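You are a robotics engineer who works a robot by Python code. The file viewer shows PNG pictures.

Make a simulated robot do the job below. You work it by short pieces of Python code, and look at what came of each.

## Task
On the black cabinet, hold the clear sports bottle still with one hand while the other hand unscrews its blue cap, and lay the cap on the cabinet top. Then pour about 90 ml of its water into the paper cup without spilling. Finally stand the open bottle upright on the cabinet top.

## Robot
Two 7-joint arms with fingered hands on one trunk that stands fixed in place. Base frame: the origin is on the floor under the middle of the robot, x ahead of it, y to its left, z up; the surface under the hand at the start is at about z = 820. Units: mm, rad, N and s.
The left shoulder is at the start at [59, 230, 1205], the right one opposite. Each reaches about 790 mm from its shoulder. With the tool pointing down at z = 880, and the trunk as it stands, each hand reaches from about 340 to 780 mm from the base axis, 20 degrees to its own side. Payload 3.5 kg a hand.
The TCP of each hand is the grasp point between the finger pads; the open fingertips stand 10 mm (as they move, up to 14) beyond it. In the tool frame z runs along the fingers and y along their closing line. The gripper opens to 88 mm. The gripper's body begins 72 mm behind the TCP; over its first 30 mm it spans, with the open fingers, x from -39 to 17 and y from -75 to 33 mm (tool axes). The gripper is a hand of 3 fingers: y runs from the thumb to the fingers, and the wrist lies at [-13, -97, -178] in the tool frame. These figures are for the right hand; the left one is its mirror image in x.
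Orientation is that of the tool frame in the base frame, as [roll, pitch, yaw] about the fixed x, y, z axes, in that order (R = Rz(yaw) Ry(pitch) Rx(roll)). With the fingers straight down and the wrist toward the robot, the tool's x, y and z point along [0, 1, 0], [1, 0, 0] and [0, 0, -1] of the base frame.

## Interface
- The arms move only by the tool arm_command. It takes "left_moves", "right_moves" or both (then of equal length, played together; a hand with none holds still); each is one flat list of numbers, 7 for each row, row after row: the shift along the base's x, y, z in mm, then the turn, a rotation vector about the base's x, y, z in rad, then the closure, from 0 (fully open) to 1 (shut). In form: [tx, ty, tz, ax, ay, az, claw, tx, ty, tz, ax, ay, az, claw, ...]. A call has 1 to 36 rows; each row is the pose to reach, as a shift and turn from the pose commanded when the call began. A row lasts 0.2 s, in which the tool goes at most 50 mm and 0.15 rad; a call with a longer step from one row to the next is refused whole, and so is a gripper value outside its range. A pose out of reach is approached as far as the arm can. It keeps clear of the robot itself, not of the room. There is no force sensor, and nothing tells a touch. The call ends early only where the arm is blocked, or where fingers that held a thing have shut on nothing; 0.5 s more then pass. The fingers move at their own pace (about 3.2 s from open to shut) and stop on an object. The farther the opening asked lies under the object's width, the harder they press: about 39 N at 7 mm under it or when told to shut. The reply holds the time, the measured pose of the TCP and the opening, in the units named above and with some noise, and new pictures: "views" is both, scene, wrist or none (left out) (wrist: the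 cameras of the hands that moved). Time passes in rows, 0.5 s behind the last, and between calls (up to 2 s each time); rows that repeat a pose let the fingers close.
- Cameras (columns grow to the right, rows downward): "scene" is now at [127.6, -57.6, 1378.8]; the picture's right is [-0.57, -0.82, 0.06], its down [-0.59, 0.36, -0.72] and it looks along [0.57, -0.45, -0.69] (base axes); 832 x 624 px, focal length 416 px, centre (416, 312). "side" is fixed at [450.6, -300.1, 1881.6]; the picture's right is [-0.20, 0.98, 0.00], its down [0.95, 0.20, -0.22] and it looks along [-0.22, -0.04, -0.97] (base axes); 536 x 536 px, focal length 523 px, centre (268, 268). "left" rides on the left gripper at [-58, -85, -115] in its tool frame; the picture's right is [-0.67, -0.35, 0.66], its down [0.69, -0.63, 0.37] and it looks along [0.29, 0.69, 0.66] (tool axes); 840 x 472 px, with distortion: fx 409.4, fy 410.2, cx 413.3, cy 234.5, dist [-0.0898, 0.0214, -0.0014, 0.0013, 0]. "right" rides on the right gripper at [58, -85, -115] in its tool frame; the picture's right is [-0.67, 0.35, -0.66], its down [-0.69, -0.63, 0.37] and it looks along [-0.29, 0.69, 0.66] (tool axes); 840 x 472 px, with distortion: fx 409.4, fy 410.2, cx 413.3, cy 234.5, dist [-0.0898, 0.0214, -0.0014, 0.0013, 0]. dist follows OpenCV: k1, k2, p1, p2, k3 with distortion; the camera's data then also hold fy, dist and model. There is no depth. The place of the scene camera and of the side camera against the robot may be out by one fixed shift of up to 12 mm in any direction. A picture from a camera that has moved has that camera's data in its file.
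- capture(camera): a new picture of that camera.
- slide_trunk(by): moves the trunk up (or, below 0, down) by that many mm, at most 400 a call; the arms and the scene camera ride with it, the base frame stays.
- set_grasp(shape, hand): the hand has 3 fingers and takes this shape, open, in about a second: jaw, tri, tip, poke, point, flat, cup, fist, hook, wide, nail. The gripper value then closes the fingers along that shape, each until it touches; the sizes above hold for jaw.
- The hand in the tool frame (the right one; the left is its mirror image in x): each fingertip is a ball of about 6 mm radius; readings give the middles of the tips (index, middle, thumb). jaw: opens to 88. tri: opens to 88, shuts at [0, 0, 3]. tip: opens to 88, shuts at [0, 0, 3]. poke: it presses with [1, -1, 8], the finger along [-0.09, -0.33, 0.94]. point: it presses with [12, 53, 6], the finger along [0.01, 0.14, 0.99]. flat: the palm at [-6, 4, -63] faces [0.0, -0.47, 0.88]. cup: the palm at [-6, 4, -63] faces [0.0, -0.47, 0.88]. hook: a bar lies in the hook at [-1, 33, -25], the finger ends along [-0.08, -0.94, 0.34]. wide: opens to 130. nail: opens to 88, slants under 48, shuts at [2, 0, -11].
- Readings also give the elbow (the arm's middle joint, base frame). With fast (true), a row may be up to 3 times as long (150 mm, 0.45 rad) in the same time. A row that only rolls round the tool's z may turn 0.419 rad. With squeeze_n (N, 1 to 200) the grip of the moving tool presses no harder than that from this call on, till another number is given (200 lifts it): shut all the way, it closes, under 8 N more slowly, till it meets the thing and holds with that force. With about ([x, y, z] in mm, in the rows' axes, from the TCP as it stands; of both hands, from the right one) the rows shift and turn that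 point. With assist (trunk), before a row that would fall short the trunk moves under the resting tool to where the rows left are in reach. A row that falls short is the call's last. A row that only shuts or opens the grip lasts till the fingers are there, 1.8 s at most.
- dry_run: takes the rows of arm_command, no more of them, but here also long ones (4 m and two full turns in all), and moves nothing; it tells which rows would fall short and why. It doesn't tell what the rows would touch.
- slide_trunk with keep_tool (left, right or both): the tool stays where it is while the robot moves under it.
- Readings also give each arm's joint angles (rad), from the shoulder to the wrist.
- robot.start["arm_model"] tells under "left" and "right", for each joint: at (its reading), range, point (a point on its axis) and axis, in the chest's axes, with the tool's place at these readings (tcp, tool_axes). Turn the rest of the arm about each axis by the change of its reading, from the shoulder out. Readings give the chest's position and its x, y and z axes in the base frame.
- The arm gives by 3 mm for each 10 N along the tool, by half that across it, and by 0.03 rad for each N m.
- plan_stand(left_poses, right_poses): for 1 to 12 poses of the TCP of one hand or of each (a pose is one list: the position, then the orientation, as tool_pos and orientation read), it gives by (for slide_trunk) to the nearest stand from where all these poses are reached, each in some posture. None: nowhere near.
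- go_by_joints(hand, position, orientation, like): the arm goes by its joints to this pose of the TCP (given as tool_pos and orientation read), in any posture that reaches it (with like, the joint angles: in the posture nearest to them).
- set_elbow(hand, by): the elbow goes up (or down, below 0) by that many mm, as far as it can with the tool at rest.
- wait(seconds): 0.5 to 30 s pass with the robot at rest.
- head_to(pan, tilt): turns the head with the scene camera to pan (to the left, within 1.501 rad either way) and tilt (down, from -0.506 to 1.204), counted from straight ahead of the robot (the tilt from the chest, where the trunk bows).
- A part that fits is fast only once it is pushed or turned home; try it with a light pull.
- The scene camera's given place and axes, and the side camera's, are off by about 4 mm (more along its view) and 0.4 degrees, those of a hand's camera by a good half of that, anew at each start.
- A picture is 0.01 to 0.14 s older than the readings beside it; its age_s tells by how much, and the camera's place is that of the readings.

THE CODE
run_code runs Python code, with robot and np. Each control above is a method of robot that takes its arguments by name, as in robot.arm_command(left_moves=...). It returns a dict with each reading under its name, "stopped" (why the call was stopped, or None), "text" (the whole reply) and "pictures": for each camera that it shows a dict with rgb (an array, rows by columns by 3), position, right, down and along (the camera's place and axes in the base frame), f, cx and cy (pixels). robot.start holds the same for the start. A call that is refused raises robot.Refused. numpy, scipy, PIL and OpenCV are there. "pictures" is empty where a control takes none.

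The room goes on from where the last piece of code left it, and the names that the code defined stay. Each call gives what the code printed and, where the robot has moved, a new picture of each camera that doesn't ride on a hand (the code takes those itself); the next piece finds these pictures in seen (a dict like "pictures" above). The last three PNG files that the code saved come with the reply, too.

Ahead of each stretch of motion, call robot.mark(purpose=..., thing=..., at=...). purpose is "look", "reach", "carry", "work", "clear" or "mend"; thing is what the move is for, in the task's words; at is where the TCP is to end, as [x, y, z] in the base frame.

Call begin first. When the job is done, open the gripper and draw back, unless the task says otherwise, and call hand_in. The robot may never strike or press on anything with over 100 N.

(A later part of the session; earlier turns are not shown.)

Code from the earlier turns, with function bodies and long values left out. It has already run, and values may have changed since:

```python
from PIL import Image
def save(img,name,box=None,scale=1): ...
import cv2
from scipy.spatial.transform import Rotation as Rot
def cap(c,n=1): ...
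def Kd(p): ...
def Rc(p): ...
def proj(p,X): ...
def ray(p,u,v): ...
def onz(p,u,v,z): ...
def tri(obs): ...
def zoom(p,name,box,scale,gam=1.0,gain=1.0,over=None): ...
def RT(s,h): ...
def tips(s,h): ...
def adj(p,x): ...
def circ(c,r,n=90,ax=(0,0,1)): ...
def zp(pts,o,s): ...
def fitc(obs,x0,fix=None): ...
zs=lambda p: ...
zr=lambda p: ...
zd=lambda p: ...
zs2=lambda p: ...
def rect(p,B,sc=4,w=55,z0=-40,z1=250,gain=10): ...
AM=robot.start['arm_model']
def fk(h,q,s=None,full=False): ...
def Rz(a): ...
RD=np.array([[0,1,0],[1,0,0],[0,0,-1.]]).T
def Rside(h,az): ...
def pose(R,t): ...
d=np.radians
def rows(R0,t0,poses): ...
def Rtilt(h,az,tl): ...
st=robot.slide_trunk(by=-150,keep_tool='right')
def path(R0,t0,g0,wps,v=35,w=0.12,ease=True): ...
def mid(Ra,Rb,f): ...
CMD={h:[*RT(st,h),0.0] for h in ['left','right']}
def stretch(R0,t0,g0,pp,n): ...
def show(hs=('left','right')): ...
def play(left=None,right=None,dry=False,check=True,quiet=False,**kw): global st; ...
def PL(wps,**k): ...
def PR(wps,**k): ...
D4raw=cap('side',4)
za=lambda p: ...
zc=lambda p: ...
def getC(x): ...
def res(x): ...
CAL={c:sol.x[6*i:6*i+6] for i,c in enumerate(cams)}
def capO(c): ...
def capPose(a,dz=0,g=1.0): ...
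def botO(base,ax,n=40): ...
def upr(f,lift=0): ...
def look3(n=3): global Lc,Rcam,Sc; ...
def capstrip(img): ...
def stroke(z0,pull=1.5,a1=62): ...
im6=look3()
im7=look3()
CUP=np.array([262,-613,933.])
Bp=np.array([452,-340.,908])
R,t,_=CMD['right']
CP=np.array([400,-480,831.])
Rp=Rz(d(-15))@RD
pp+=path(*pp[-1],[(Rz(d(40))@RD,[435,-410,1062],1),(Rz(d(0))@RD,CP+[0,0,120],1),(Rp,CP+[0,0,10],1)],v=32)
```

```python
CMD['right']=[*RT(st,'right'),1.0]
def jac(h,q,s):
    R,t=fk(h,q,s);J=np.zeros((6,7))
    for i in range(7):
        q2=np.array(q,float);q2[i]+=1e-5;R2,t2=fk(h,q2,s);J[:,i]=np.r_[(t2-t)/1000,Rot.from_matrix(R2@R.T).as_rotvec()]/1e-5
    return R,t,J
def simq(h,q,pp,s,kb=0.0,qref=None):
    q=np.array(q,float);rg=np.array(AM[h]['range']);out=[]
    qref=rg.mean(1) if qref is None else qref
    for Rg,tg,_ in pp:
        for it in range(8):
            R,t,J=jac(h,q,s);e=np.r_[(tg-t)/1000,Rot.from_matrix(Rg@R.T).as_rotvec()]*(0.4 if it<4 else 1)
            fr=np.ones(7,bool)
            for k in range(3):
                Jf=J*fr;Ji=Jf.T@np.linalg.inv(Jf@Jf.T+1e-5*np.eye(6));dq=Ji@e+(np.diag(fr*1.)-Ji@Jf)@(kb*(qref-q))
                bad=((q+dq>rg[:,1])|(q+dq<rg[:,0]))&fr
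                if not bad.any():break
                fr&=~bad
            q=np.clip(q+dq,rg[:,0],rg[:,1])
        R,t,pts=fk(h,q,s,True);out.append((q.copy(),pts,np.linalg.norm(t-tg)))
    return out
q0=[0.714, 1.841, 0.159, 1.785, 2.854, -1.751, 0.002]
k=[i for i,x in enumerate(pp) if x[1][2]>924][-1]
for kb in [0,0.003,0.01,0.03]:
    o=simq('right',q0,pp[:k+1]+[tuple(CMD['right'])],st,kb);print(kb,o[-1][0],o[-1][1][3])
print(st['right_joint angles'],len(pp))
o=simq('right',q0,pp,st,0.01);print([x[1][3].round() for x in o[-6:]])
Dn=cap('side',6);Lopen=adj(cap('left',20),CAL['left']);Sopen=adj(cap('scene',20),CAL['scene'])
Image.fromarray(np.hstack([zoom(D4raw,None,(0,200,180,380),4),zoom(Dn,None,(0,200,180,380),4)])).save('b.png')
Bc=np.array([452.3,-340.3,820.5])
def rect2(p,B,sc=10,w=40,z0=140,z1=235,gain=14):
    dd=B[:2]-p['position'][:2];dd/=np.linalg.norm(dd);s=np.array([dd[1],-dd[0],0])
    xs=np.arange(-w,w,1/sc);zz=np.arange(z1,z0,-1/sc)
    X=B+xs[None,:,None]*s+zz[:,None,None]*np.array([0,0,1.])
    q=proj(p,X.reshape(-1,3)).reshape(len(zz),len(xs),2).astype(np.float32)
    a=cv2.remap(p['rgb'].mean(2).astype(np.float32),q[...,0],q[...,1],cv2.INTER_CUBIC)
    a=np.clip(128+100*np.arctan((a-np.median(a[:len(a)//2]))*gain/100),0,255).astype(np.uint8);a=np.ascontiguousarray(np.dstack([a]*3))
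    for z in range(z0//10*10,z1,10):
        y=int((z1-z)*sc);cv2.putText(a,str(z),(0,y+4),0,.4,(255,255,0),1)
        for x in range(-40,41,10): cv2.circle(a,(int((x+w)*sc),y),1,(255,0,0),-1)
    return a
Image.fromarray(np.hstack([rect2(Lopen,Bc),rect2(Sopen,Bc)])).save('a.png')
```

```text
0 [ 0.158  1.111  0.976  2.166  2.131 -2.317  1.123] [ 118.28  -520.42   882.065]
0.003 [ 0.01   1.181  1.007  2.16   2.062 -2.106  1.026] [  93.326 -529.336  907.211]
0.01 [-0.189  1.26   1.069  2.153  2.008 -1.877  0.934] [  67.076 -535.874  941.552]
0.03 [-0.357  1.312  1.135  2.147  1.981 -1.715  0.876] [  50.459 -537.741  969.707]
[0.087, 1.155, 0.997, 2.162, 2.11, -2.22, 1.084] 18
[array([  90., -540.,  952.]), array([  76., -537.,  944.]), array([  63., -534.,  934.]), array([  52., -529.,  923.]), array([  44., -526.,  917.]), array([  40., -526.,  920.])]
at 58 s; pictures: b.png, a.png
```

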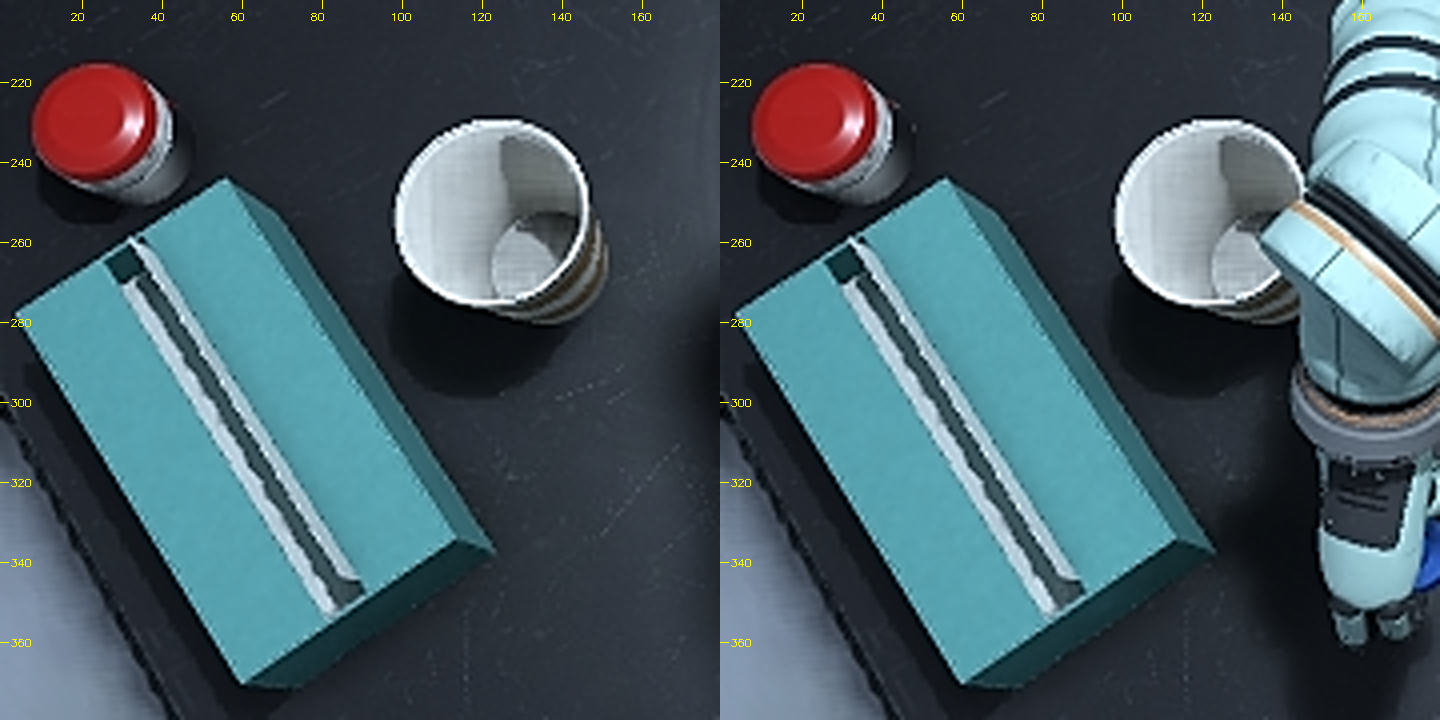

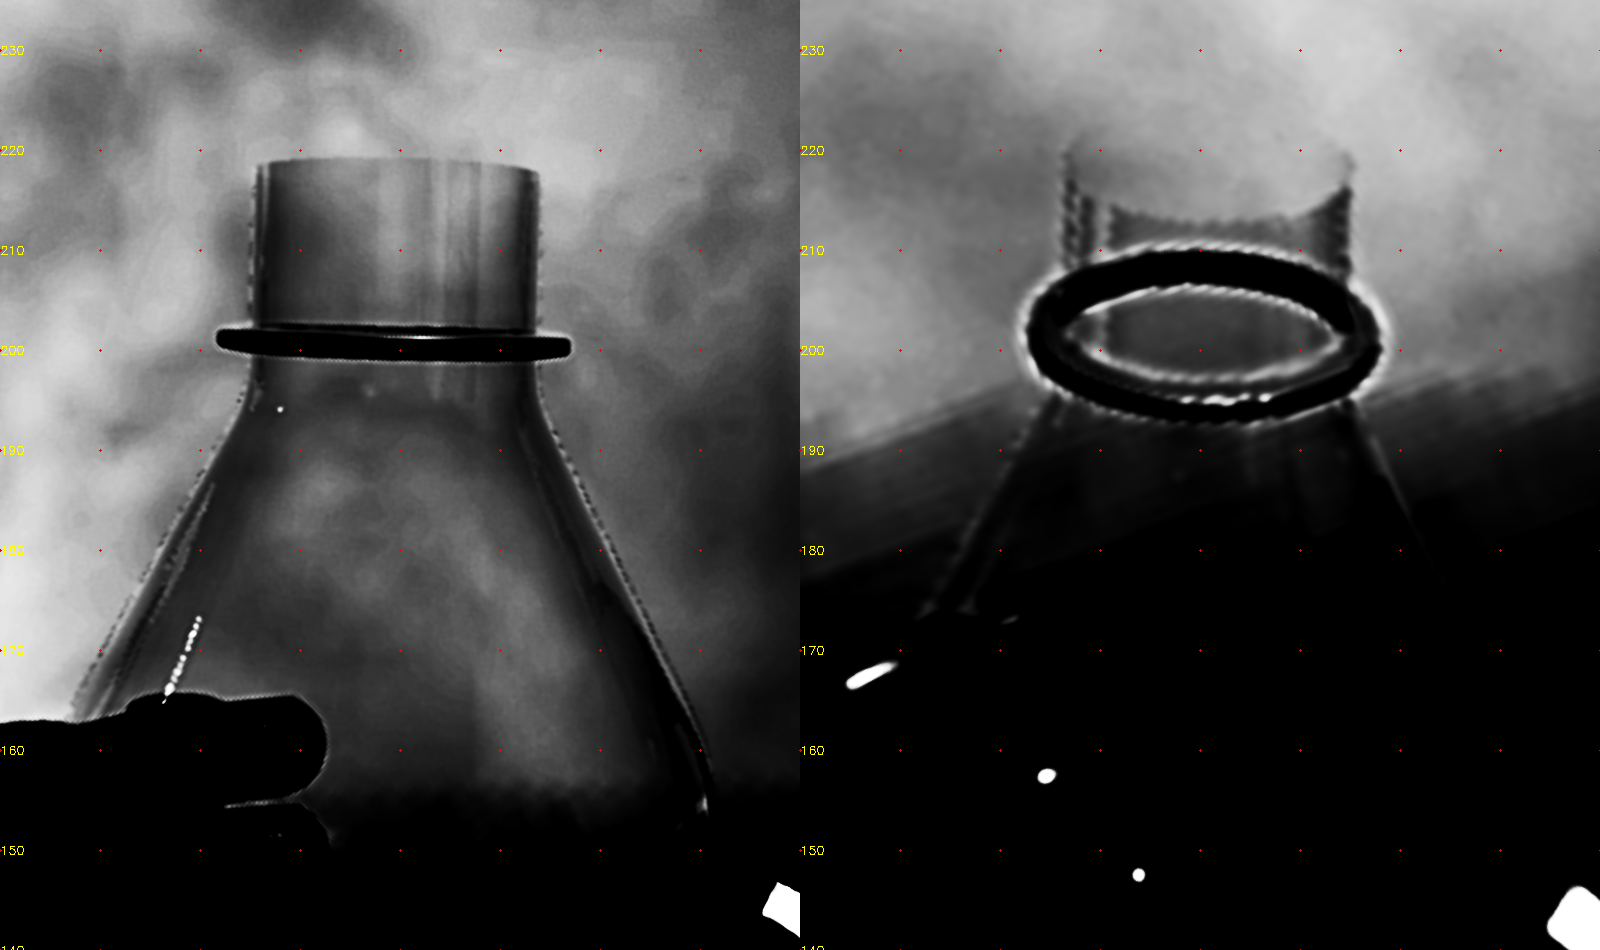

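```python
robot.mark(purpose='mend',thing='blue cap',at=list(CMD['right'][1]))
st=robot.set_elbow(hand='right',by=220);show(['right'])
NE=np.array([0.707,-0.707]);E0=np.array([661.8,41.8])
def dcab(p):
    u=(p[:2]-E0)@NE;v=(p[:2]-E0)@np.array([-.707,-.707]);return np.linalg.norm([max(-u,0),max(-v,0),max(p[2]-820.5,0)])
def dcyl(p,c,r,zt): return np.hypot(max(np.linalg.norm(p[:2]-c[:2])-r,0),max(p[2]-zt,0))
def armcheck(h,pp,q=None,s=None,kb=0.001,verbose=True):
    o=simq(h,q if q is not None else st[h+'_joint angles'],pp,s or st,kb);mc=mu=mb=1e9
    for (qq,pts,e),(R,t,g) in zip(o,pp):
        body=t+R@np.array([-13 if h=='right' else 13,-55,-120])
        for a,b in [(pts[1],pts[3]),(pts[3],pts[5]),(pts[5],body)]:
            for f in np.linspace(0,1,7):
                p=a+(b-a)*f;mc=min(mc,dcab(p));mu=min(mu,dcyl(p,CUP,46,933));mb=min(mb,dcyl(p,Bc,33,1040))
    if verbose: print(h,'rows',len(pp),'axis clearance cabinet %.0f cup %.0f bottle %.0f'%(mc,mu,mb),'err %.1f'%max(x[2] for x in o),'end elbow',o[-1][1][3].round(),'q',o[-1][0].round(2))
    return o,mc,mu
Rp=Rz(d(-5))@RD
pp=PR([(Rp,CP+[0,0,8],1)],v=25);o=armcheck('right',pp)
```

```text
right pos [ 399.  -481.2  924.7] err [-0.1 -0.4  0.2] rot err deg [ 0.114 -0.008  0.115] w 27.5 
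   q [-1.108, 1.417, 1.538, 2.133, 1.955, -1.185, 0.684] elbow [12.7, -520.6, 1080.4] tips [[3.9, 17.8, 3.1], [-9.3, 17.1, 3.6], [-0.8, -24.4, 1.5]]
clock 59.7 stopped None chest [69.8, -3.1, 1011.1]
right rows 6 axis clearance cabinet 138 cup 106 bottle 150 err 0.0 end elbow [  23. -529. 1065.] q [-1.04  1.44  1.19  2.18  1.62 -0.93  0.73]
at 60 s; pictures: scene, side
```

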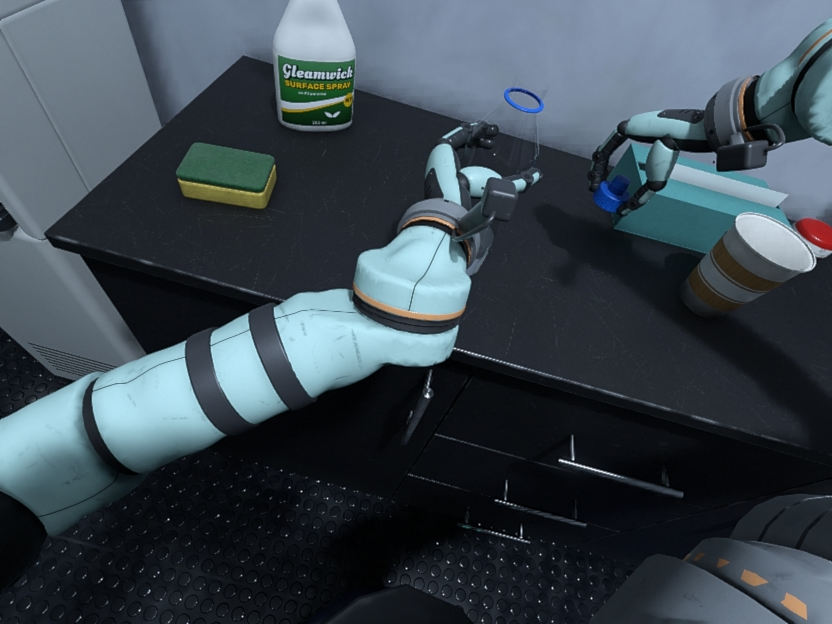

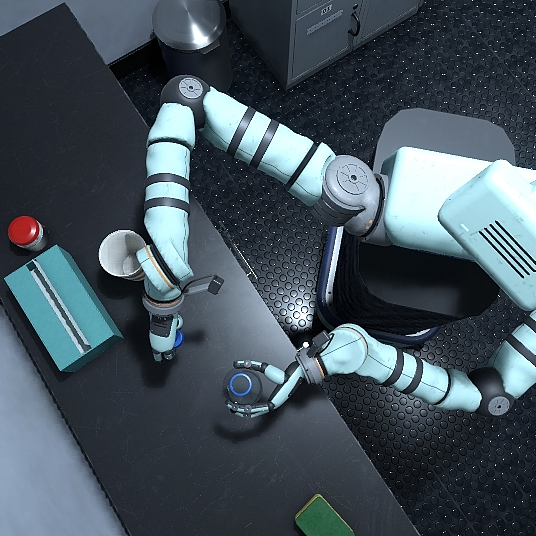

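```python
robot.mark(purpose='carry',thing='blue cap',at=[400,-480,832])
play(right=pp+[(Rp,CP+[0,0,3.5],1),(Rp,CP+[0,0,1],1)])
look3()
zoom(Rcam,'b.png',(280,200,520,420),4,0.7,1.3);zoom(Sc,'c.png',(530,210,630,300),9,0.6,1.5,circ([398,-482,820.5],17.2))
```

```text
right pos [ 401.4 -480.3  833. ] err [ 1.4 -0.3  1. ] rot err deg [ 0.035 -0.267  0.313] w 27.5 
   q [-0.791, 1.374, 1.042, 2.192, 1.63, -1.086, 0.742] elbow [16.3, -532.2, 1024.5] tips [[4.2, 16.8, 2.8], [-9.3, 17.1, 3.6], [-0.8, -24.4, 1.5]]
clock 62.4 stopped None chest [68.9, -2.1, 1011.5]
at 62 s; pictures: scene, side, b.png, c.png
```

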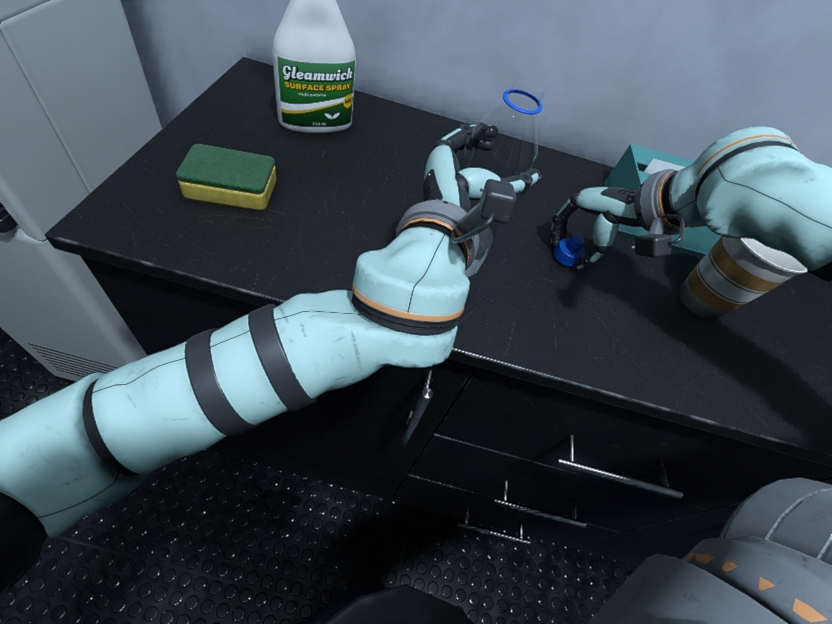

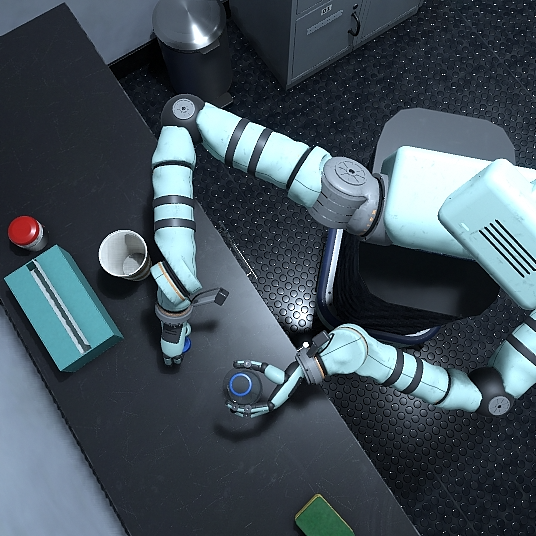

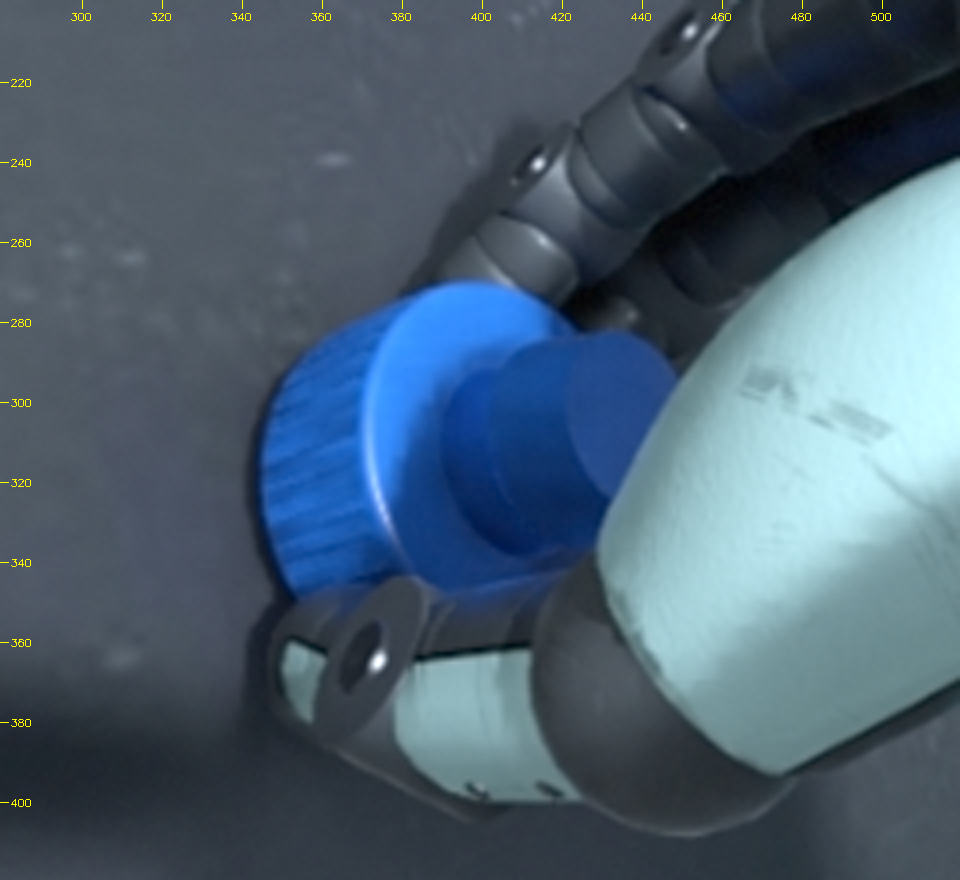

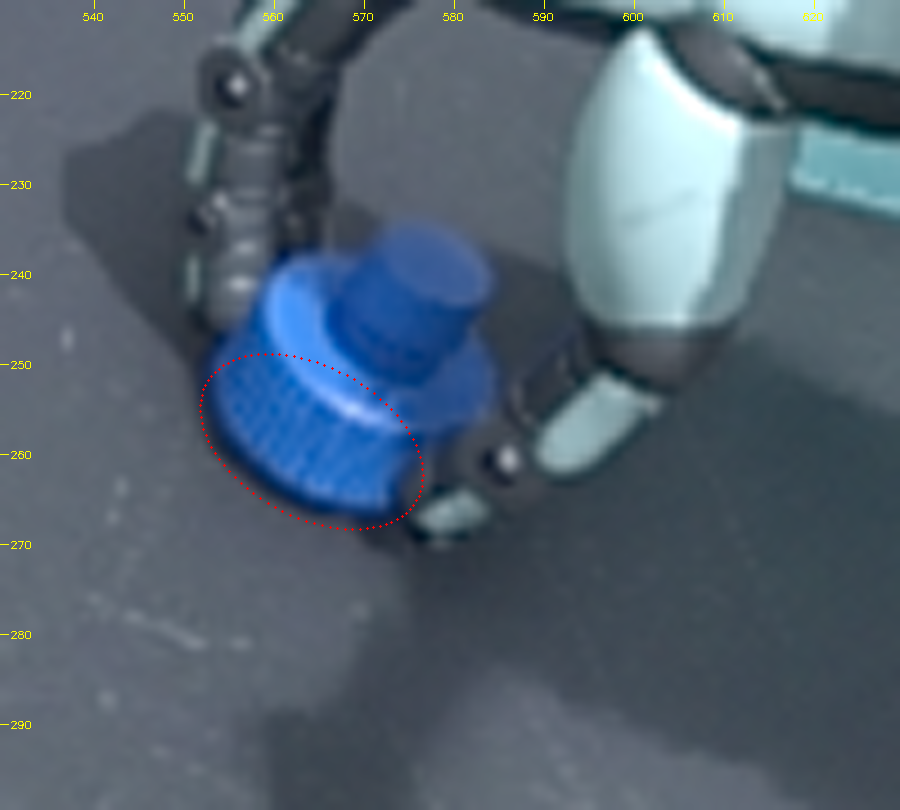

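```python
RL,tL,_=CMD['left']
robot.mark(purpose='clear',thing='blue cap and clear sports bottle',at=[400,-480,880])
play(right=[(Rp,CP+[0,0,-0.7],1),(Rp,CP+[0,0,-0.7],0.35)],left=[(RL,tL+[1,1,3],1),(RL,tL+[1,1,3],0)],quiet=True)
lp=PL([(RL,tL+[2,75,5],0),(RL,[465,-180,985],0)],v=28)
rp=PR([(Rp,CP+[0,0,55],0.1)],v=20)
armcheck('left',lp);armcheck('right',rp);print(st['left_width'],st['right_width'])
play(left=lp,right=rp)
Lw=adj(cap('left',12),CAL['left']);Sw=adj(cap('scene',12),CAL['scene']);Dw=adj(cap('side',6),CAL['side']);Rw=adj(cap('right',8),CAL['right'])
zoom(Lw,'a.png',(0,0,840,472),1.8,0.7,1.3);zoom(Rw,'b.png',(0,0,840,472),1.8,0.7,1.3)
```

```text
left rows 9 axis clearance cabinet 131 cup 363 bottle 93 err 0.0 end elbow [384. 256. 848.] q [ 1.27  0.37 -0.91  2.11  0.29 -1.07  2.79]
right rows 5 axis clearance cabinet 134 cup 105 bottle 150 err 0.0 end elbow [  21. -532. 1031.] q [-0.79  1.38  1.22  2.17  1.81 -1.26  0.76]
80.8 56.8
left pos [ 467.  -178.8  988.5] err [2.  1.2 3.5] rot err deg [-0.139  0.364  0.275] w 80.7 
   q [1.154, 0.248, -0.775, 2.119, 0.37, -1.112, 2.564] elbow [360.3, 232.2, 810.0] tips [[-4.8, 49.9, 2.2], [9.0, 49.9, 4.1], [-0.3, -49.7, 0.8]]
right pos [ 401.8 -479.1  886.3] err [1.8 0.9 0.3] rot err deg [ 0.149 -0.277  0.198] w 78.6 
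   q [-0.817, 1.384, 1.246, 2.173, 1.824, -1.248, 0.752] elbow [20.1, -530.3, 1034.9] tips [[6.1, 45.4, 2.1], [-9.1, 45.0, 4.0], [0.1, -45.9, 1.3]]
clock 66.9 stopped None chest [70.6, -2.6, 1009.7]
at 74 s; pictures: scene, side, a.png, b.png
```

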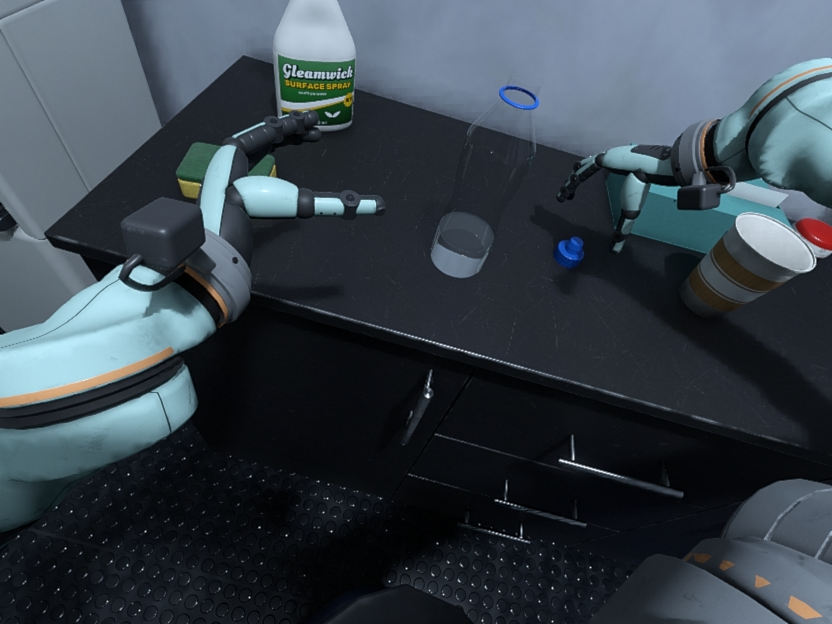

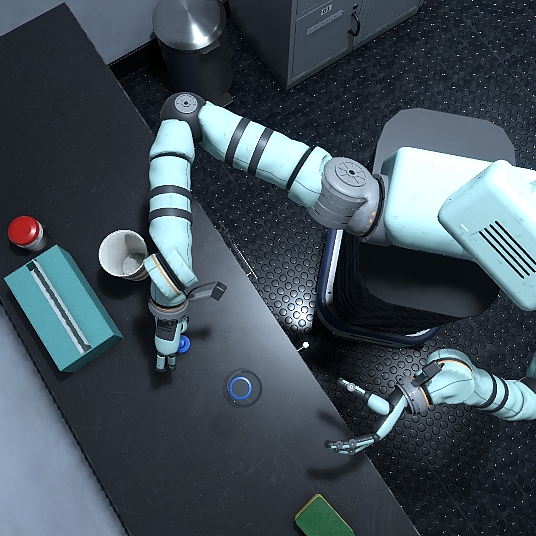

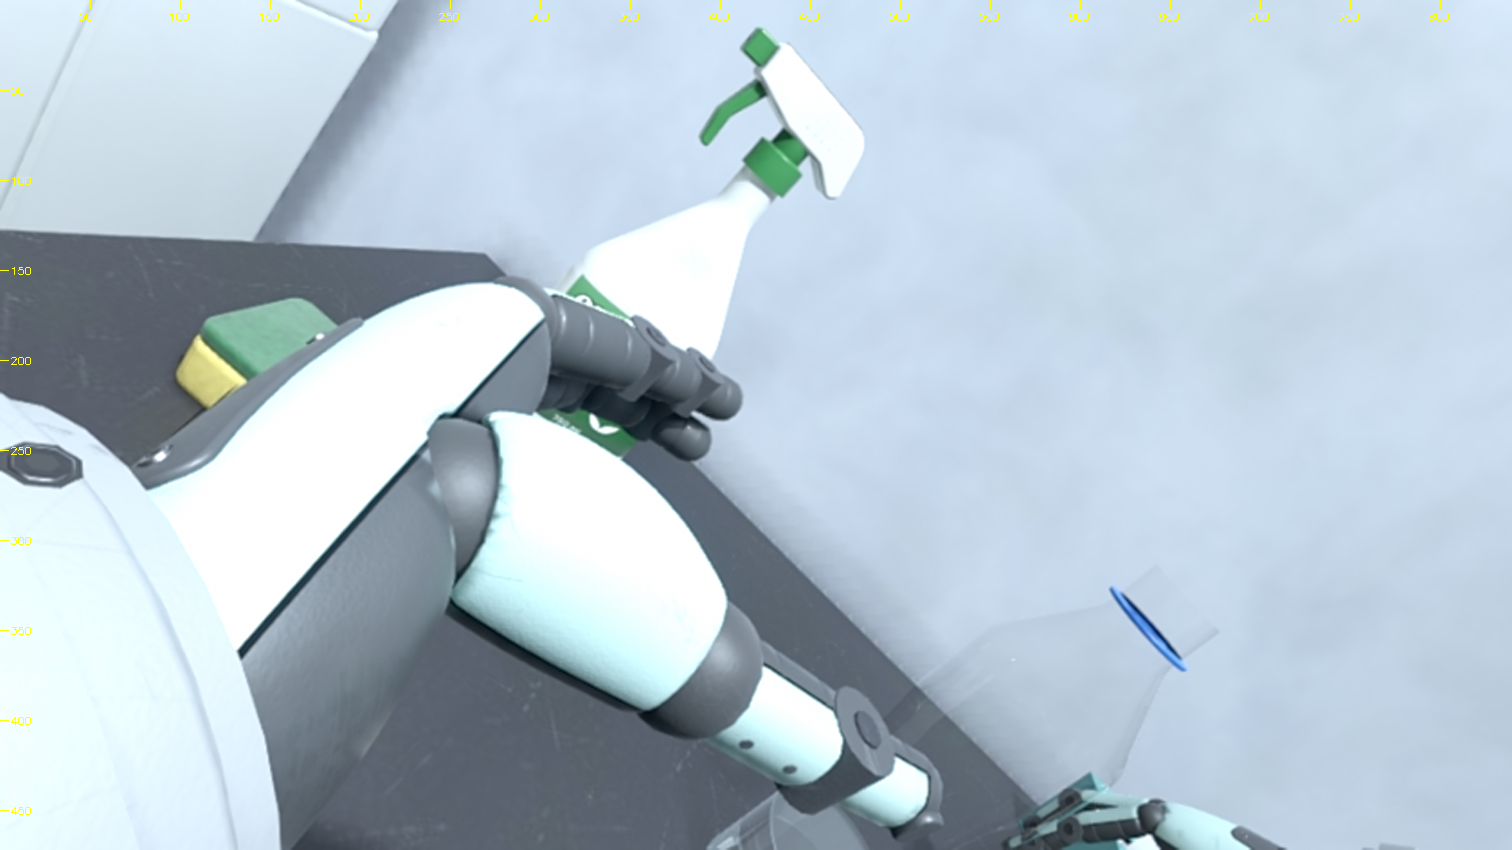

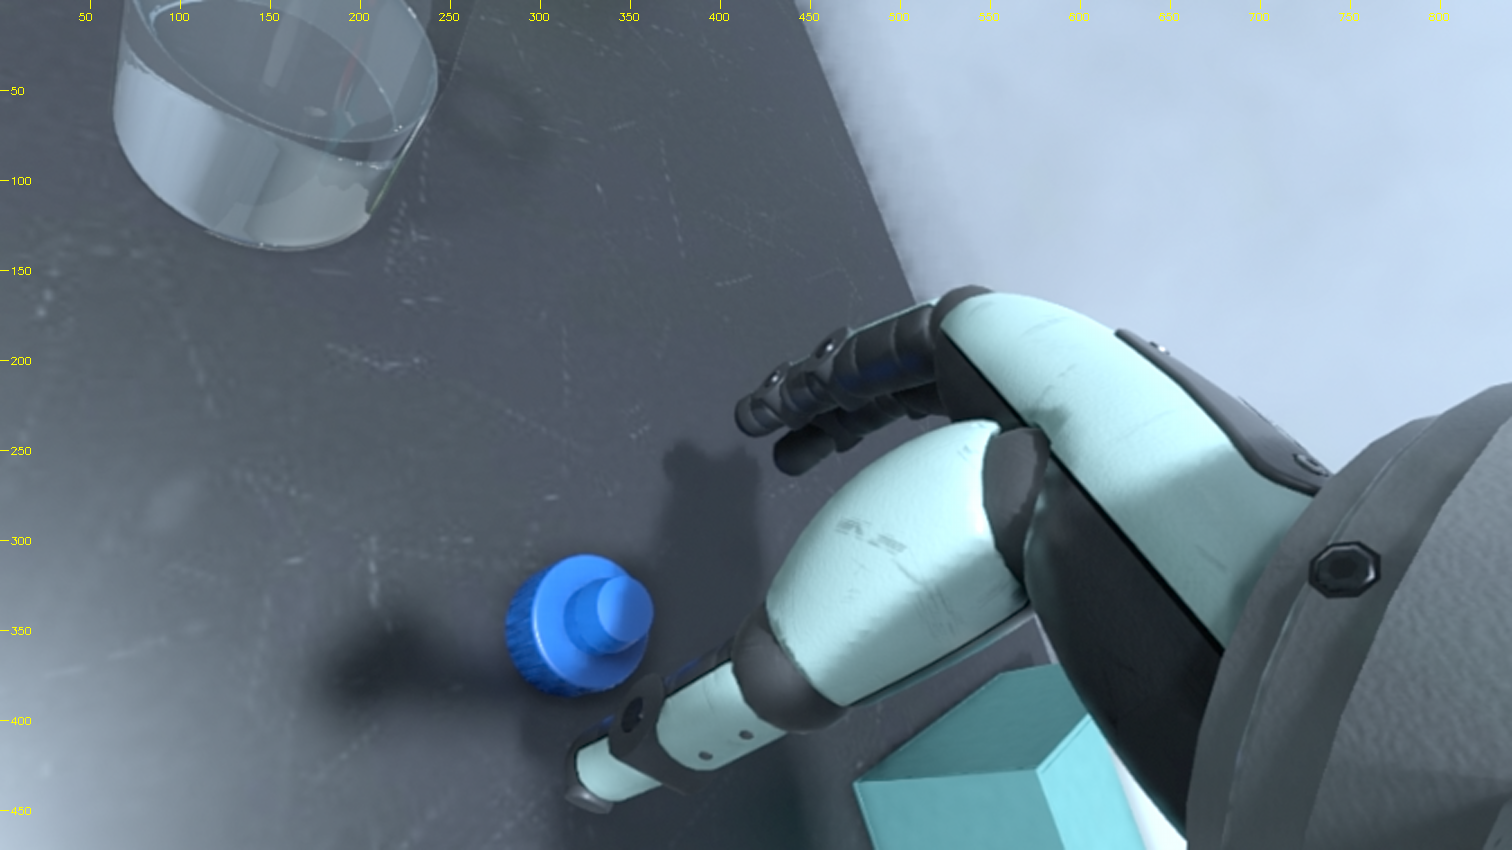

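```python
def bluec(p,box):
    a=p['rgb'][box[1]:box[3],box[0]:box[2]];m=(a[...,2]-a[...,0])>60;v,u=np.nonzero(m)
    h=cv2.convexHull(np.c_[u,v].astype(np.float32));M=cv2.moments(h);return M['m10']/M['m00']+box[0],M['m01']/M['m00']+box[1]
ob=[(Sw,*bluec(Sw,(490,75,550,120))),(Lw,*bluec(Lw,(605,315,670,385))),(Dw,*bluec(Dw,(222,370,258,405)))]
rc,e=tri(ob);print(rc,e)
Bc=np.r_[rc[:2],820.5]
O=np.vstack([circ(Bc+[0,0,46],31.7),circ(Bc+[0,0,2],31.7)])
zoom(Sw,'a.png',(420,200,505,285),11,0.6,1.5,O);zoom(Rw,'b.png',(50,0,270,150),6,0.7,1.4,O)
```

```text
[ 457.651 -340.464 1020.976] [0.2, 0.9, 0.8]
at 74 s; pictures: a.png, b.png
```

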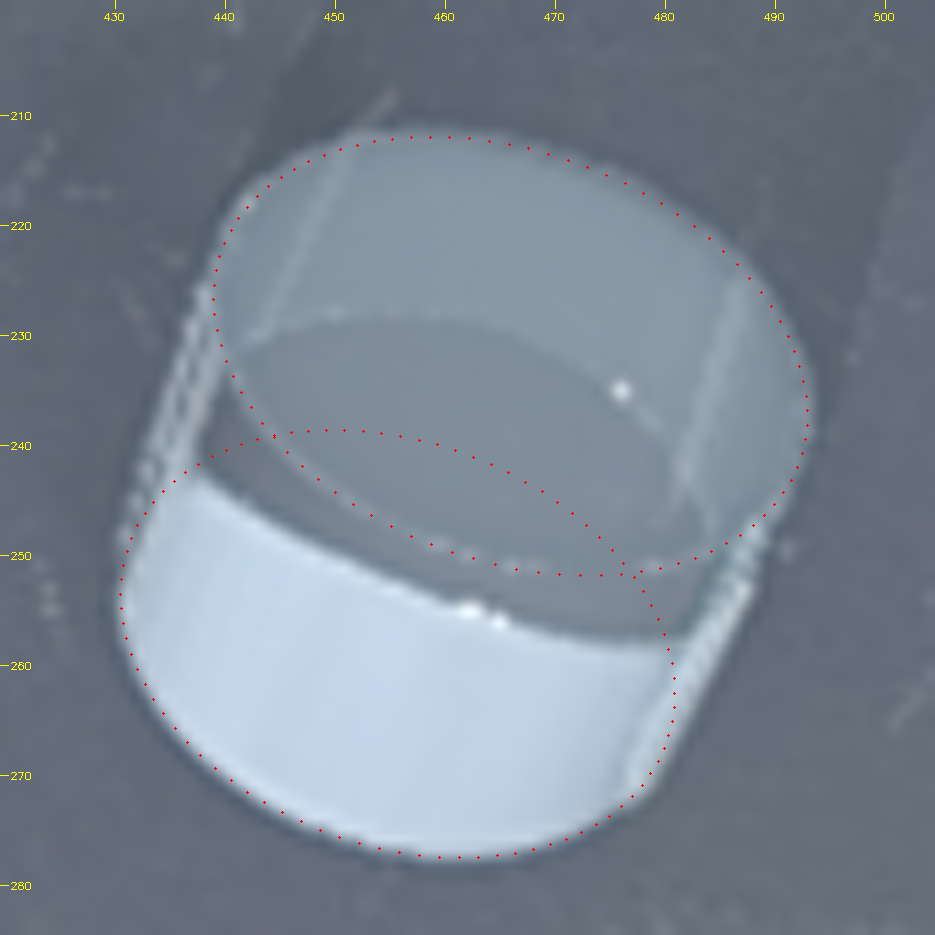

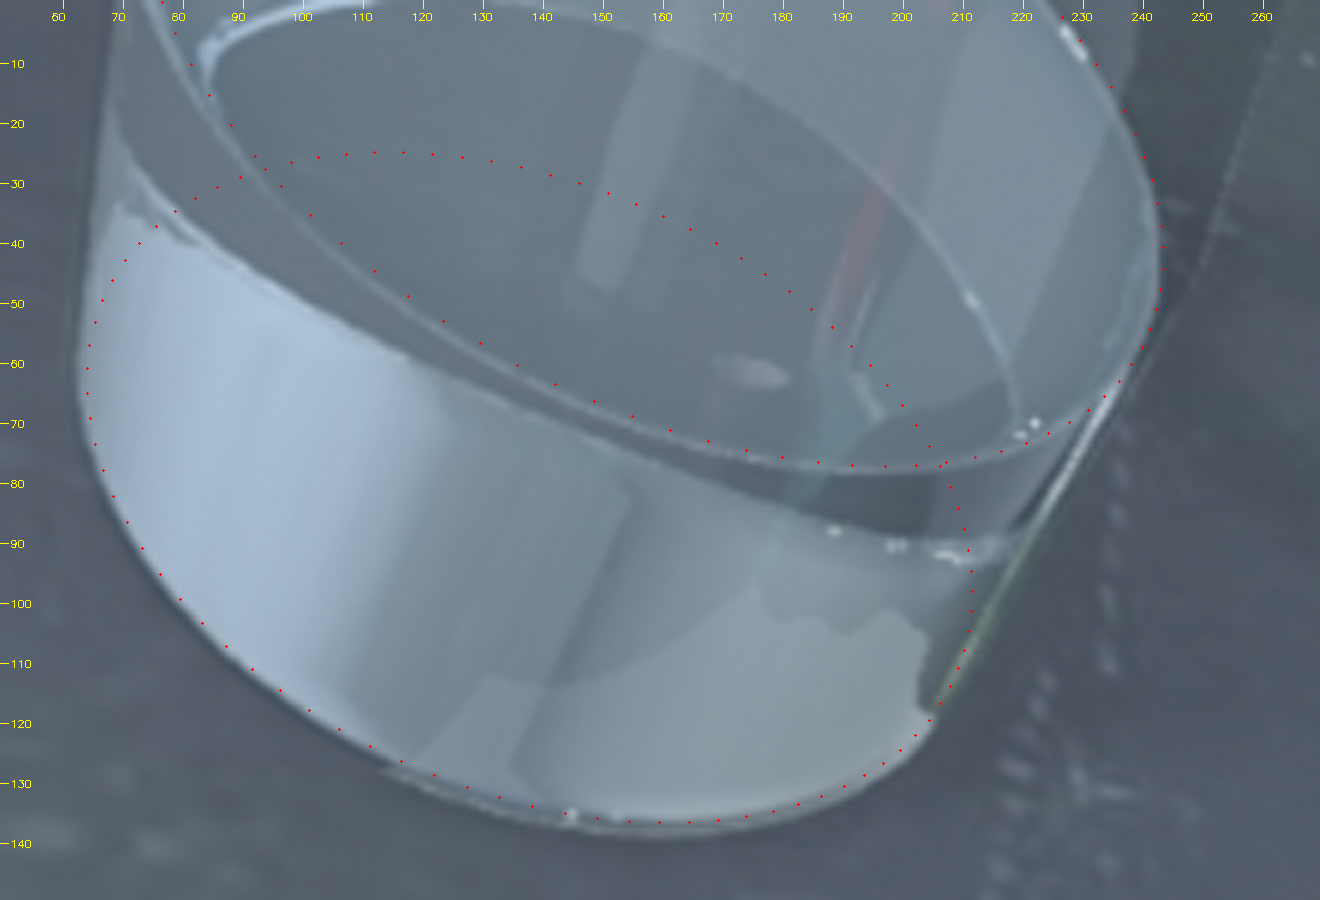

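```python
IN=np.array([(2,31.7),(50,31.7),(87,27.8),(125,31.7),(157,31.7),(196,13.1),(218,13.1)])
hh=np.arange(2.25,218,0.5);rr=np.interp(hh,*IN.T)
def vol(th,head=0):
    th=d(th);lev=218*np.cos(th)-13.1*np.sin(th)+head
    u=np.clip((hh*np.cos(th)-lev)/np.sin(th)/rr,-1,1)
    return float(np.sum(rr**2*(np.arccos(u)-u*np.sqrt(1-u*u)))*0.5/1000)
print([(t,round(vol(t)),round(vol(t,1.5))) for t in range(84,103)])
def Rpour(s,phi,th): return Rot.from_rotvec(np.array([-np.sin(d(phi)),np.cos(d(phi)),0])*d(th)).as_matrix()@Rside('right',d(s))
MOUTH=np.array([130,0.5,-9.])
def pourPose(s,phi,th,back,h):
    R=Rpour(s,phi,th);u=np.array([np.cos(d(phi)),np.sin(d(phi)),0]);return (R,CUP-u*back+[0,0,h]-R@MOUTH,1.0)
s0=robot.start
# posture after raising the trunk with the tool kept
q=st['right_joint angles']
for f in np.linspace(0,1,8)[1:]:
    sm={'chest position':np.array(st['chest position'])*(1-f)+np.array(s0['chest position'])*f,'chest axes':mid(np.array(st['chest axes']),np.array(s0['chest axes']),f)}
    q=simq('right',q,[tuple(CMD['right'])],sm,0.001)[0][0]
qup=q;print(q,fk('right',q,s0,True)[2][3])
for az in [15,30,45]:
    Rg=Rside('right',d(az));Gp=Bc+[0,0,88]+Rg[:,2]*9
    pa=PR([(mid(Rp,Rg,.6),[375,-420,925],0),(Rg,Gp-Rg[:,2]*75,0)]);pa+=path(*pa[-1],[(Rg,Gp,0)])
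    print('az',az);o,_,_=armcheck('right',pa,qup,s0);qg=o[-1][0]
    for s,phi in [(-60,-35),(-45,-20),(-30,-5),(-10,15)]:
        pb=path(Rg,Gp,1,[(Rg,Gp+[0,0,40],1),(Rside('right',d((az+s)/2)),[320,-440,990],1),pourPose(s,phi,25,80,175),pourPose(s,phi,60,35,90),pourPose(s,phi,85,12,35),pourPose(s,phi,98,12,35)])
        print('  ',s,phi,end=' ');armcheck('right',pb,qg,s0)
```

```text
[(84, 263, 280), (85, 239, 256), (86, 214, 231), (87, 190, 207), (88, 166, 183), (89, 143, 159), (90, 121, 136), (91, 99, 114), (92, 79, 93), (93, 60, 73), (94, 44, 56), (95, 30, 40), (96, 21, 28), (97, 16, 21), (98, 12, 17), (99, 9, 13), (100, 6, 9), (101, 4, 7), (102, 3, 5)]
[-0.223  1.705 -0.161  1.959  1.152 -0.611  0.973] [  57.601 -541.33  1203.057]
az 15
right rows 23 axis clearance cabinet 75 cup 113 bottle 91 err 0.0 end elbow [   9. -171.  881.] q [-0.1  -0.27  0.34  2.01  0.27 -0.19  1.23]
   -60 -35 right rows 26 axis clearance cabinet 85 cup 174 bottle 91 err 31.4 end elbow [  81. -308.  880.] q [ 0.15  0.17  0.7   2.41  0.06 -2.86  1.82]
   -45 -20 right rows 26 axis clearance cabinet 85 cup 174 bottle 91 err 32.2 end elbow [  -9. -355.  897.] q [-0.13  0.32  0.72  2.5   0.55 -2.86  1.95]
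   -30 -5 right rows 27 axis clearance cabinet 85 cup 174 bottle 91 err 5.8 end elbow [-136. -432. 1015.] q [-0.65  0.68  0.73  2.49  0.89 -2.47  2.16]
   -10 15 right rows 27 axis clearance cabinet 85 cup 167 bottle 91 err 0.0 end elbow [-173. -400. 1023.] q [-0.76  0.57  0.93  2.37  0.63 -1.61  1.4 ]
az 30
right rows 22 axis clearance cabinet 75 cup 108 bottle 91 err 0.0 end elbow [ -17. -278.  879.] q [-0.17  0.1   0.22  1.98  0.7  -0.21  1.15]
   -60 -35 right rows 28 axis clearance cabinet 85 cup 174 bottle 91 err 33.1 end elbow [  81. -308.  880.] q [ 0.15  0.17  0.7   2.41  0.06 -2.86  1.82]
   -45 -20 right rows 26 axis clearance cabinet 85 cup 174 bottle 91 err 29.8 end elbow [  -9. -355.  897.] q [-0.13  0.32  0.72  2.5   0.55 -2.86  1.95]
   -30 -5 right rows 27 axis clearance cabinet 85 cup 174 bottle 91 err 0.1 end elbow [-133. -427. 1006.] q [-0.63  0.65  0.74  2.49  0.87 -2.46  2.11]
   -10 15 right rows 27 axis clearance cabinet 85 cup 163 bottle 91 err 0.0 end elbow [-167. -395. 1010.] q [-0.72  0.53  0.94  2.38  0.63 -1.63  1.35]
az 45
right rows 22 axis clearance cabinet 75 cup 96 bottle 91 err 0.0 end elbow [  -3. -452.  961.] q [-0.18  0.79 -0.16  1.89  1.41  0.25  0.75]
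   -60 -35 right rows 30 axis clearance cabinet 85 cup 166 bottle 91 err 245.6 end elbow [-202. -100. 1043.] q [-1.15 -0.4   0.64  2.51  2.65  1.   -1.96]
   -45 -20 right rows 28 axis clearance cabinet 85 cup 166 bottle 91 err 30.8 end elbow [ -43. -529. 1225.] q [-1.15  1.51  0.7   2.43  2.58  2.85 -2.05]
   -30 -5 right rows 27 axis clearance cabinet 85 cup 166 bottle 91 err 0.0 end elbow [-129. -497. 1187.] q [-1.15  1.17  0.74  2.47  2.61  2.3  -2.09]
   -10 15 right rows 27 axis clearance cabinet 85 cup 157 bottle 91 err 11.6 end elbow [-190. -447. 1154.] q [-1.15  0.89  0.82  2.36  2.86  1.51 -2.12]
at 74 s; pictures: none, as the robot has not moved
```

```python
robot.mark(purpose='reach',thing='clear sports bottle',at=list(Bc+[0,0,88]))
st=robot.slide_trunk(by=160,keep_tool='right');print(st['text'])
CMD['right'][:2]=RT(st,'right');CMD['left'][:2]=RT(st,'left')
Rp=CMD['right'][0]
for az in [-15,0,15,30]:
    Rg=Rside('right',d(az));Gp=Bc+[0,0,88]+Rg[:,2]*9
    wa=[(mid(Rp,Rg,.55),[365,-420,930],0),(Rg,Gp-Rg[:,2]*75,0)]
    pa=PR(wa);pa+=path(*pa[-1],[(Rg,Gp,0)])
    print('az',az,play(right=pa,dry=True).split('\n')[0]);o,_,_=armcheck('right',pa);qg=o[-1][0];print('  q6',np.array([x[0][5] for x in o]).round(2))
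    for s,phi in [(-10,15),(5,30),(20,40)]:
        wb=[(Rg,Gp+[0,0,40],1),(Rside('right',d((az+s)/2)),[330,-470,1030],1),pourPose(s,phi,25,80,205),pourPose(s,phi,60,35,110),pourPose(s,phi,85,12,40),pourPose(s,phi,98,12,35)]
        pb=path(Rg,Gp,1,wb)
        print('  ',s,phi,end=' ');armcheck('right',pb,qg);print('      ',play(right=wa+[(Rg,Gp,0)]+wb,dry=True).split('\n')[0][:160])
```

```text
clock: 76.2
left_tool_pos: [466.3, -178.8, 1107.8]
left_orientation: [-1.084, 1.563, -2.653]
left_width: 80.7
left_shape: jaw
left_fingertips: [[-4.8, 49.9, 2.2], [9.0, 49.9, 4.1], [-0.3, -49.7, 0.8]]
left_joint angles: [1.033, 0.286, -0.824, 1.936, 0.33, -0.855, 2.55]
left_elbow: [319.1, 252.7, 971.6]
right_tool_pos: [402.7, -479.7, 886.8]
right_orientation: [3.141, -0.003, 1.49]
right_width: 78.7
right_shape: jaw
right_fingertips: [[6.1, 45.4, 2.1], [-9.1, 45.0, 4.0], [0.1, -45.9, 1.3]]
right_joint angles: [-0.71, 1.749, 0.401, 2.0, 1.264, -0.616, 0.922]
right_elbow: [52.9, -535.6, 1198.2]
right hand out of reach, approached as far as the arm can: row 1
trunk travel left (down, up): [-222.0, 233.0]
chest position: [15.6, -1.8, 1144.1]
chest axes: [[0.9892, 0.0003, -0.1465], [0.0, 1.0, 0.0018], [0.1465, -0.0018, 0.9892]]
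head pan, tilt: [-0.613, 0.668]
az -15 right hand would fall short: row 20, 21, 22, 23, 24, 25, 26 (row 20: the arm would meet the robot's body; short by 5.0 mm and 0.035 rad; another posture of the arm reaches the last pose; with assist the robot looks for a place from which the rows are in reach)
right rows 26 axis clearance cabinet 75 cup 120 bottle 91 err 10.7 end elbow [  43. -138.  855.] q [ 0.01 -0.36  0.13  2.01 -1.41 -0.79  2.96]
  q6 [-0.61 -0.65 -0.69 -0.72 -0.76 -0.79 -0.82 -0.85 -0.87 -0.87 -0.86 -0.83 -0.78 -0.7  -0.6  -0.46 -0.43 -0.5  -0.62 -0.73 -0.77 -0.77 -0.76 -0.78 -0.78 -0.79]
   -10 15 right rows 28 axis clearance cabinet 84 cup 170 bottle 91 err 38.7 end elbow [-192. -433. 1124.] q [-1.15  0.81  0.99  2.4   0.73 -1.51  1.77]
       right hand would fall short: row 2, 3, 5, 6, 7, 8, 9 (row 2: the arm would meet the robot's body; short by 10.0 mm and 0.087 rad; another posture of the arm rea
   5 30 right rows 28 axis clearance cabinet 84 cup 156 bottle 91 err 161.8 end elbow [-223. -384. 1107.] q [-1.15  0.6   1.2   1.75 -1.97  0.6   2.98]
       right hand would fall short: row 2, 3, 5, 6, 7 (row 2: the arm would meet the robot's body; short by 10.0 mm and 0.087 rad; another posture of the arm reaches t
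   20 40 right rows 28 axis clearance cabinet 85 cup 146 bottle 91 err 88.1 end elbow [-142. -424.  991.] q [-0.65  0.63  1.23  2.07 -2.72  1.31  3.  ]
       right hand would fall short: row 2, 3, 5, 6, 7, 8, 9 (row 2: the arm would meet the robot's body; short by 10.0 mm and 0.087 rad; another posture of the arm rea
az 0 every row is in reach
right rows 25 axis clearance cabinet 75 cup 119 bottle 91 err 0.0 end elbow [  24. -139.  856.] q [-0.06 -0.37  0.23  2.11 -1.02 -0.38  2.45]
  q6 [-0.61 -0.64 -0.66 -0.68 -0.69 -0.71 -0.73 -0.74 -0.76 -0.76 -0.75 -0.73 -0.69 -0.64 -0.57 -0.47 -0.36 -0.26 -0.27 -0.29 -0.3  -0.33 -0.37 -0.38 -0.38]
   -10 15 right rows 28 axis clearance cabinet 84 cup 168 bottle 91 err 33.5 end elbow [-192. -433. 1124.] q [-1.15  0.81  0.99  2.4   0.73 -1.51  1.77]
       right hand would fall short: row 5, 6, 7, 8, 9 (row 5: joint 4, 7 at its end (1 is at the shoulder); short by 83.0 mm and 0.035 rad; another posture of the arm 
   5 30 right rows 28 axis clearance cabinet 84 cup 154 bottle 91 err 165.9 end elbow [-215. -400. 1113.] q [-1.15  0.67  1.15  1.67 -1.91  0.53  2.98]
       right hand would fall short: row 5, 6 (row 5: joint 4 at its end (1 is at the shoulder); short by 87.0 mm and 0.017 rad; another posture of the arm reaches the 
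   20 40 right rows 28 axis clearance cabinet 85 cup 143 bottle 91 err 86.2 end elbow [-142. -424.  991.] q [-0.65  0.63  1.23  2.07 -2.72  1.31  3.  ]
       right hand would fall short: row 5, 7, 8, 9 (row 5: joint 4, 7 at its end (1 is at the shoulder); short by 70.0 mm and 0.07 rad; another posture of the arm reac
az 15 every row is in reach
right rows 23 axis clearance cabinet 75 cup 118 bottle 91 err 0.0 end elbow [  18. -160.  850.] q [-0.07 -0.31  0.36  2.15  0.31 -0.33  1.24]
  q6 [-0.61 -0.63 -0.64 -0.63 -0.63 -0.62 -0.62 -0.62 -0.62 -0.62 -0.61 -0.58 -0.55 -0.5  -0.44 -0.36 -0.29 -0.26 -0.27 -0.29 -0.32 -0.32 -0.33]
   -10 15 right rows 28 axis clearance cabinet 84 cup 165 bottle 91 err 21.3 end elbow [-192. -433. 1124.] q [-1.15  0.81  0.99  2.4   0.73 -1.51  1.77]
       right hand would fall short: row 5, 6 (row 5: joint 4, 7 at its end (1 is at the shoulder); short by 70.0 mm and 0.087 rad; another posture of the arm reaches t
   5 30 right rows 28 axis clearance cabinet 84 cup 150 bottle 91 err 337.2 end elbow [-179. -447. 1125.] q [-1.15  0.89  0.67  2.28  2.76  1.12 -1.91]
       right hand would fall short: row 5, 6 (row 5: joint 4, 7 at its end (1 is at the shoulder); short by 51.0 mm and 0.052 rad; another posture of the arm reaches t
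   20 40 right rows 28 axis clearance cabinet 85 cup 138 bottle 91 err 86.3 end elbow [-142. -424.  991.] q [-0.65  0.63  1.23  2.07 -2.72  1.31  3.  ]
       right hand would fall short: row 7, 8, 9 (row 7: joint 1, 7 at its end (1 is at the shoulder); short by 7.0 mm and 0.105 rad; another posture of the arm reaches
az 30 every row is in reach
right rows 22 axis clearance cabinet 75 cup 115 bottle 91 err 0.0 end elbow [  -7. -259.  844.] q [-0.14  0.03  0.3   2.11  0.74 -0.37  1.16]
  q6 [-0.6  -0.62 -0.62 -0.59 -0.56 -0.53 -0.5  -0.47 -0.45 -0.43 -0.41 -0.39 -0.36 -0.32 -0.27 -0.23 -0.21 -0.23 -0.28 -0.34 -0.37 -0.37]
   -10 15 right rows 28 axis clearance cabinet 84 cup 159 bottle 91 err 6.8 end elbow [-192. -433. 1124.] q [-1.15  0.81  0.99  2.4   0.73 -1.51  1.77]
       right hand would fall short: row 5, 6 (row 5: joint 4, 7 at its end (1 is at the shoulder); short by 32.0 mm and 0.07 rad; another posture of the arm reaches th
   5 30 right rows 28 axis clearance cabinet 84 cup 144 bottle 91 err 0.0 end elbow [-183. -410. 1035.] q [-0.87  0.63  1.1   2.23  0.84 -1.19  1.02]
       every row is in reach
   20 40 right rows 28 axis clearance cabinet 85 cup 132 bottle 91 err 0.0 end elbow [-170. -431. 1045.] q [-0.85  0.71  1.15  2.07  1.11 -1.11  0.71]
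       every row is in reach
at 83 s; pictures: scene, side
```

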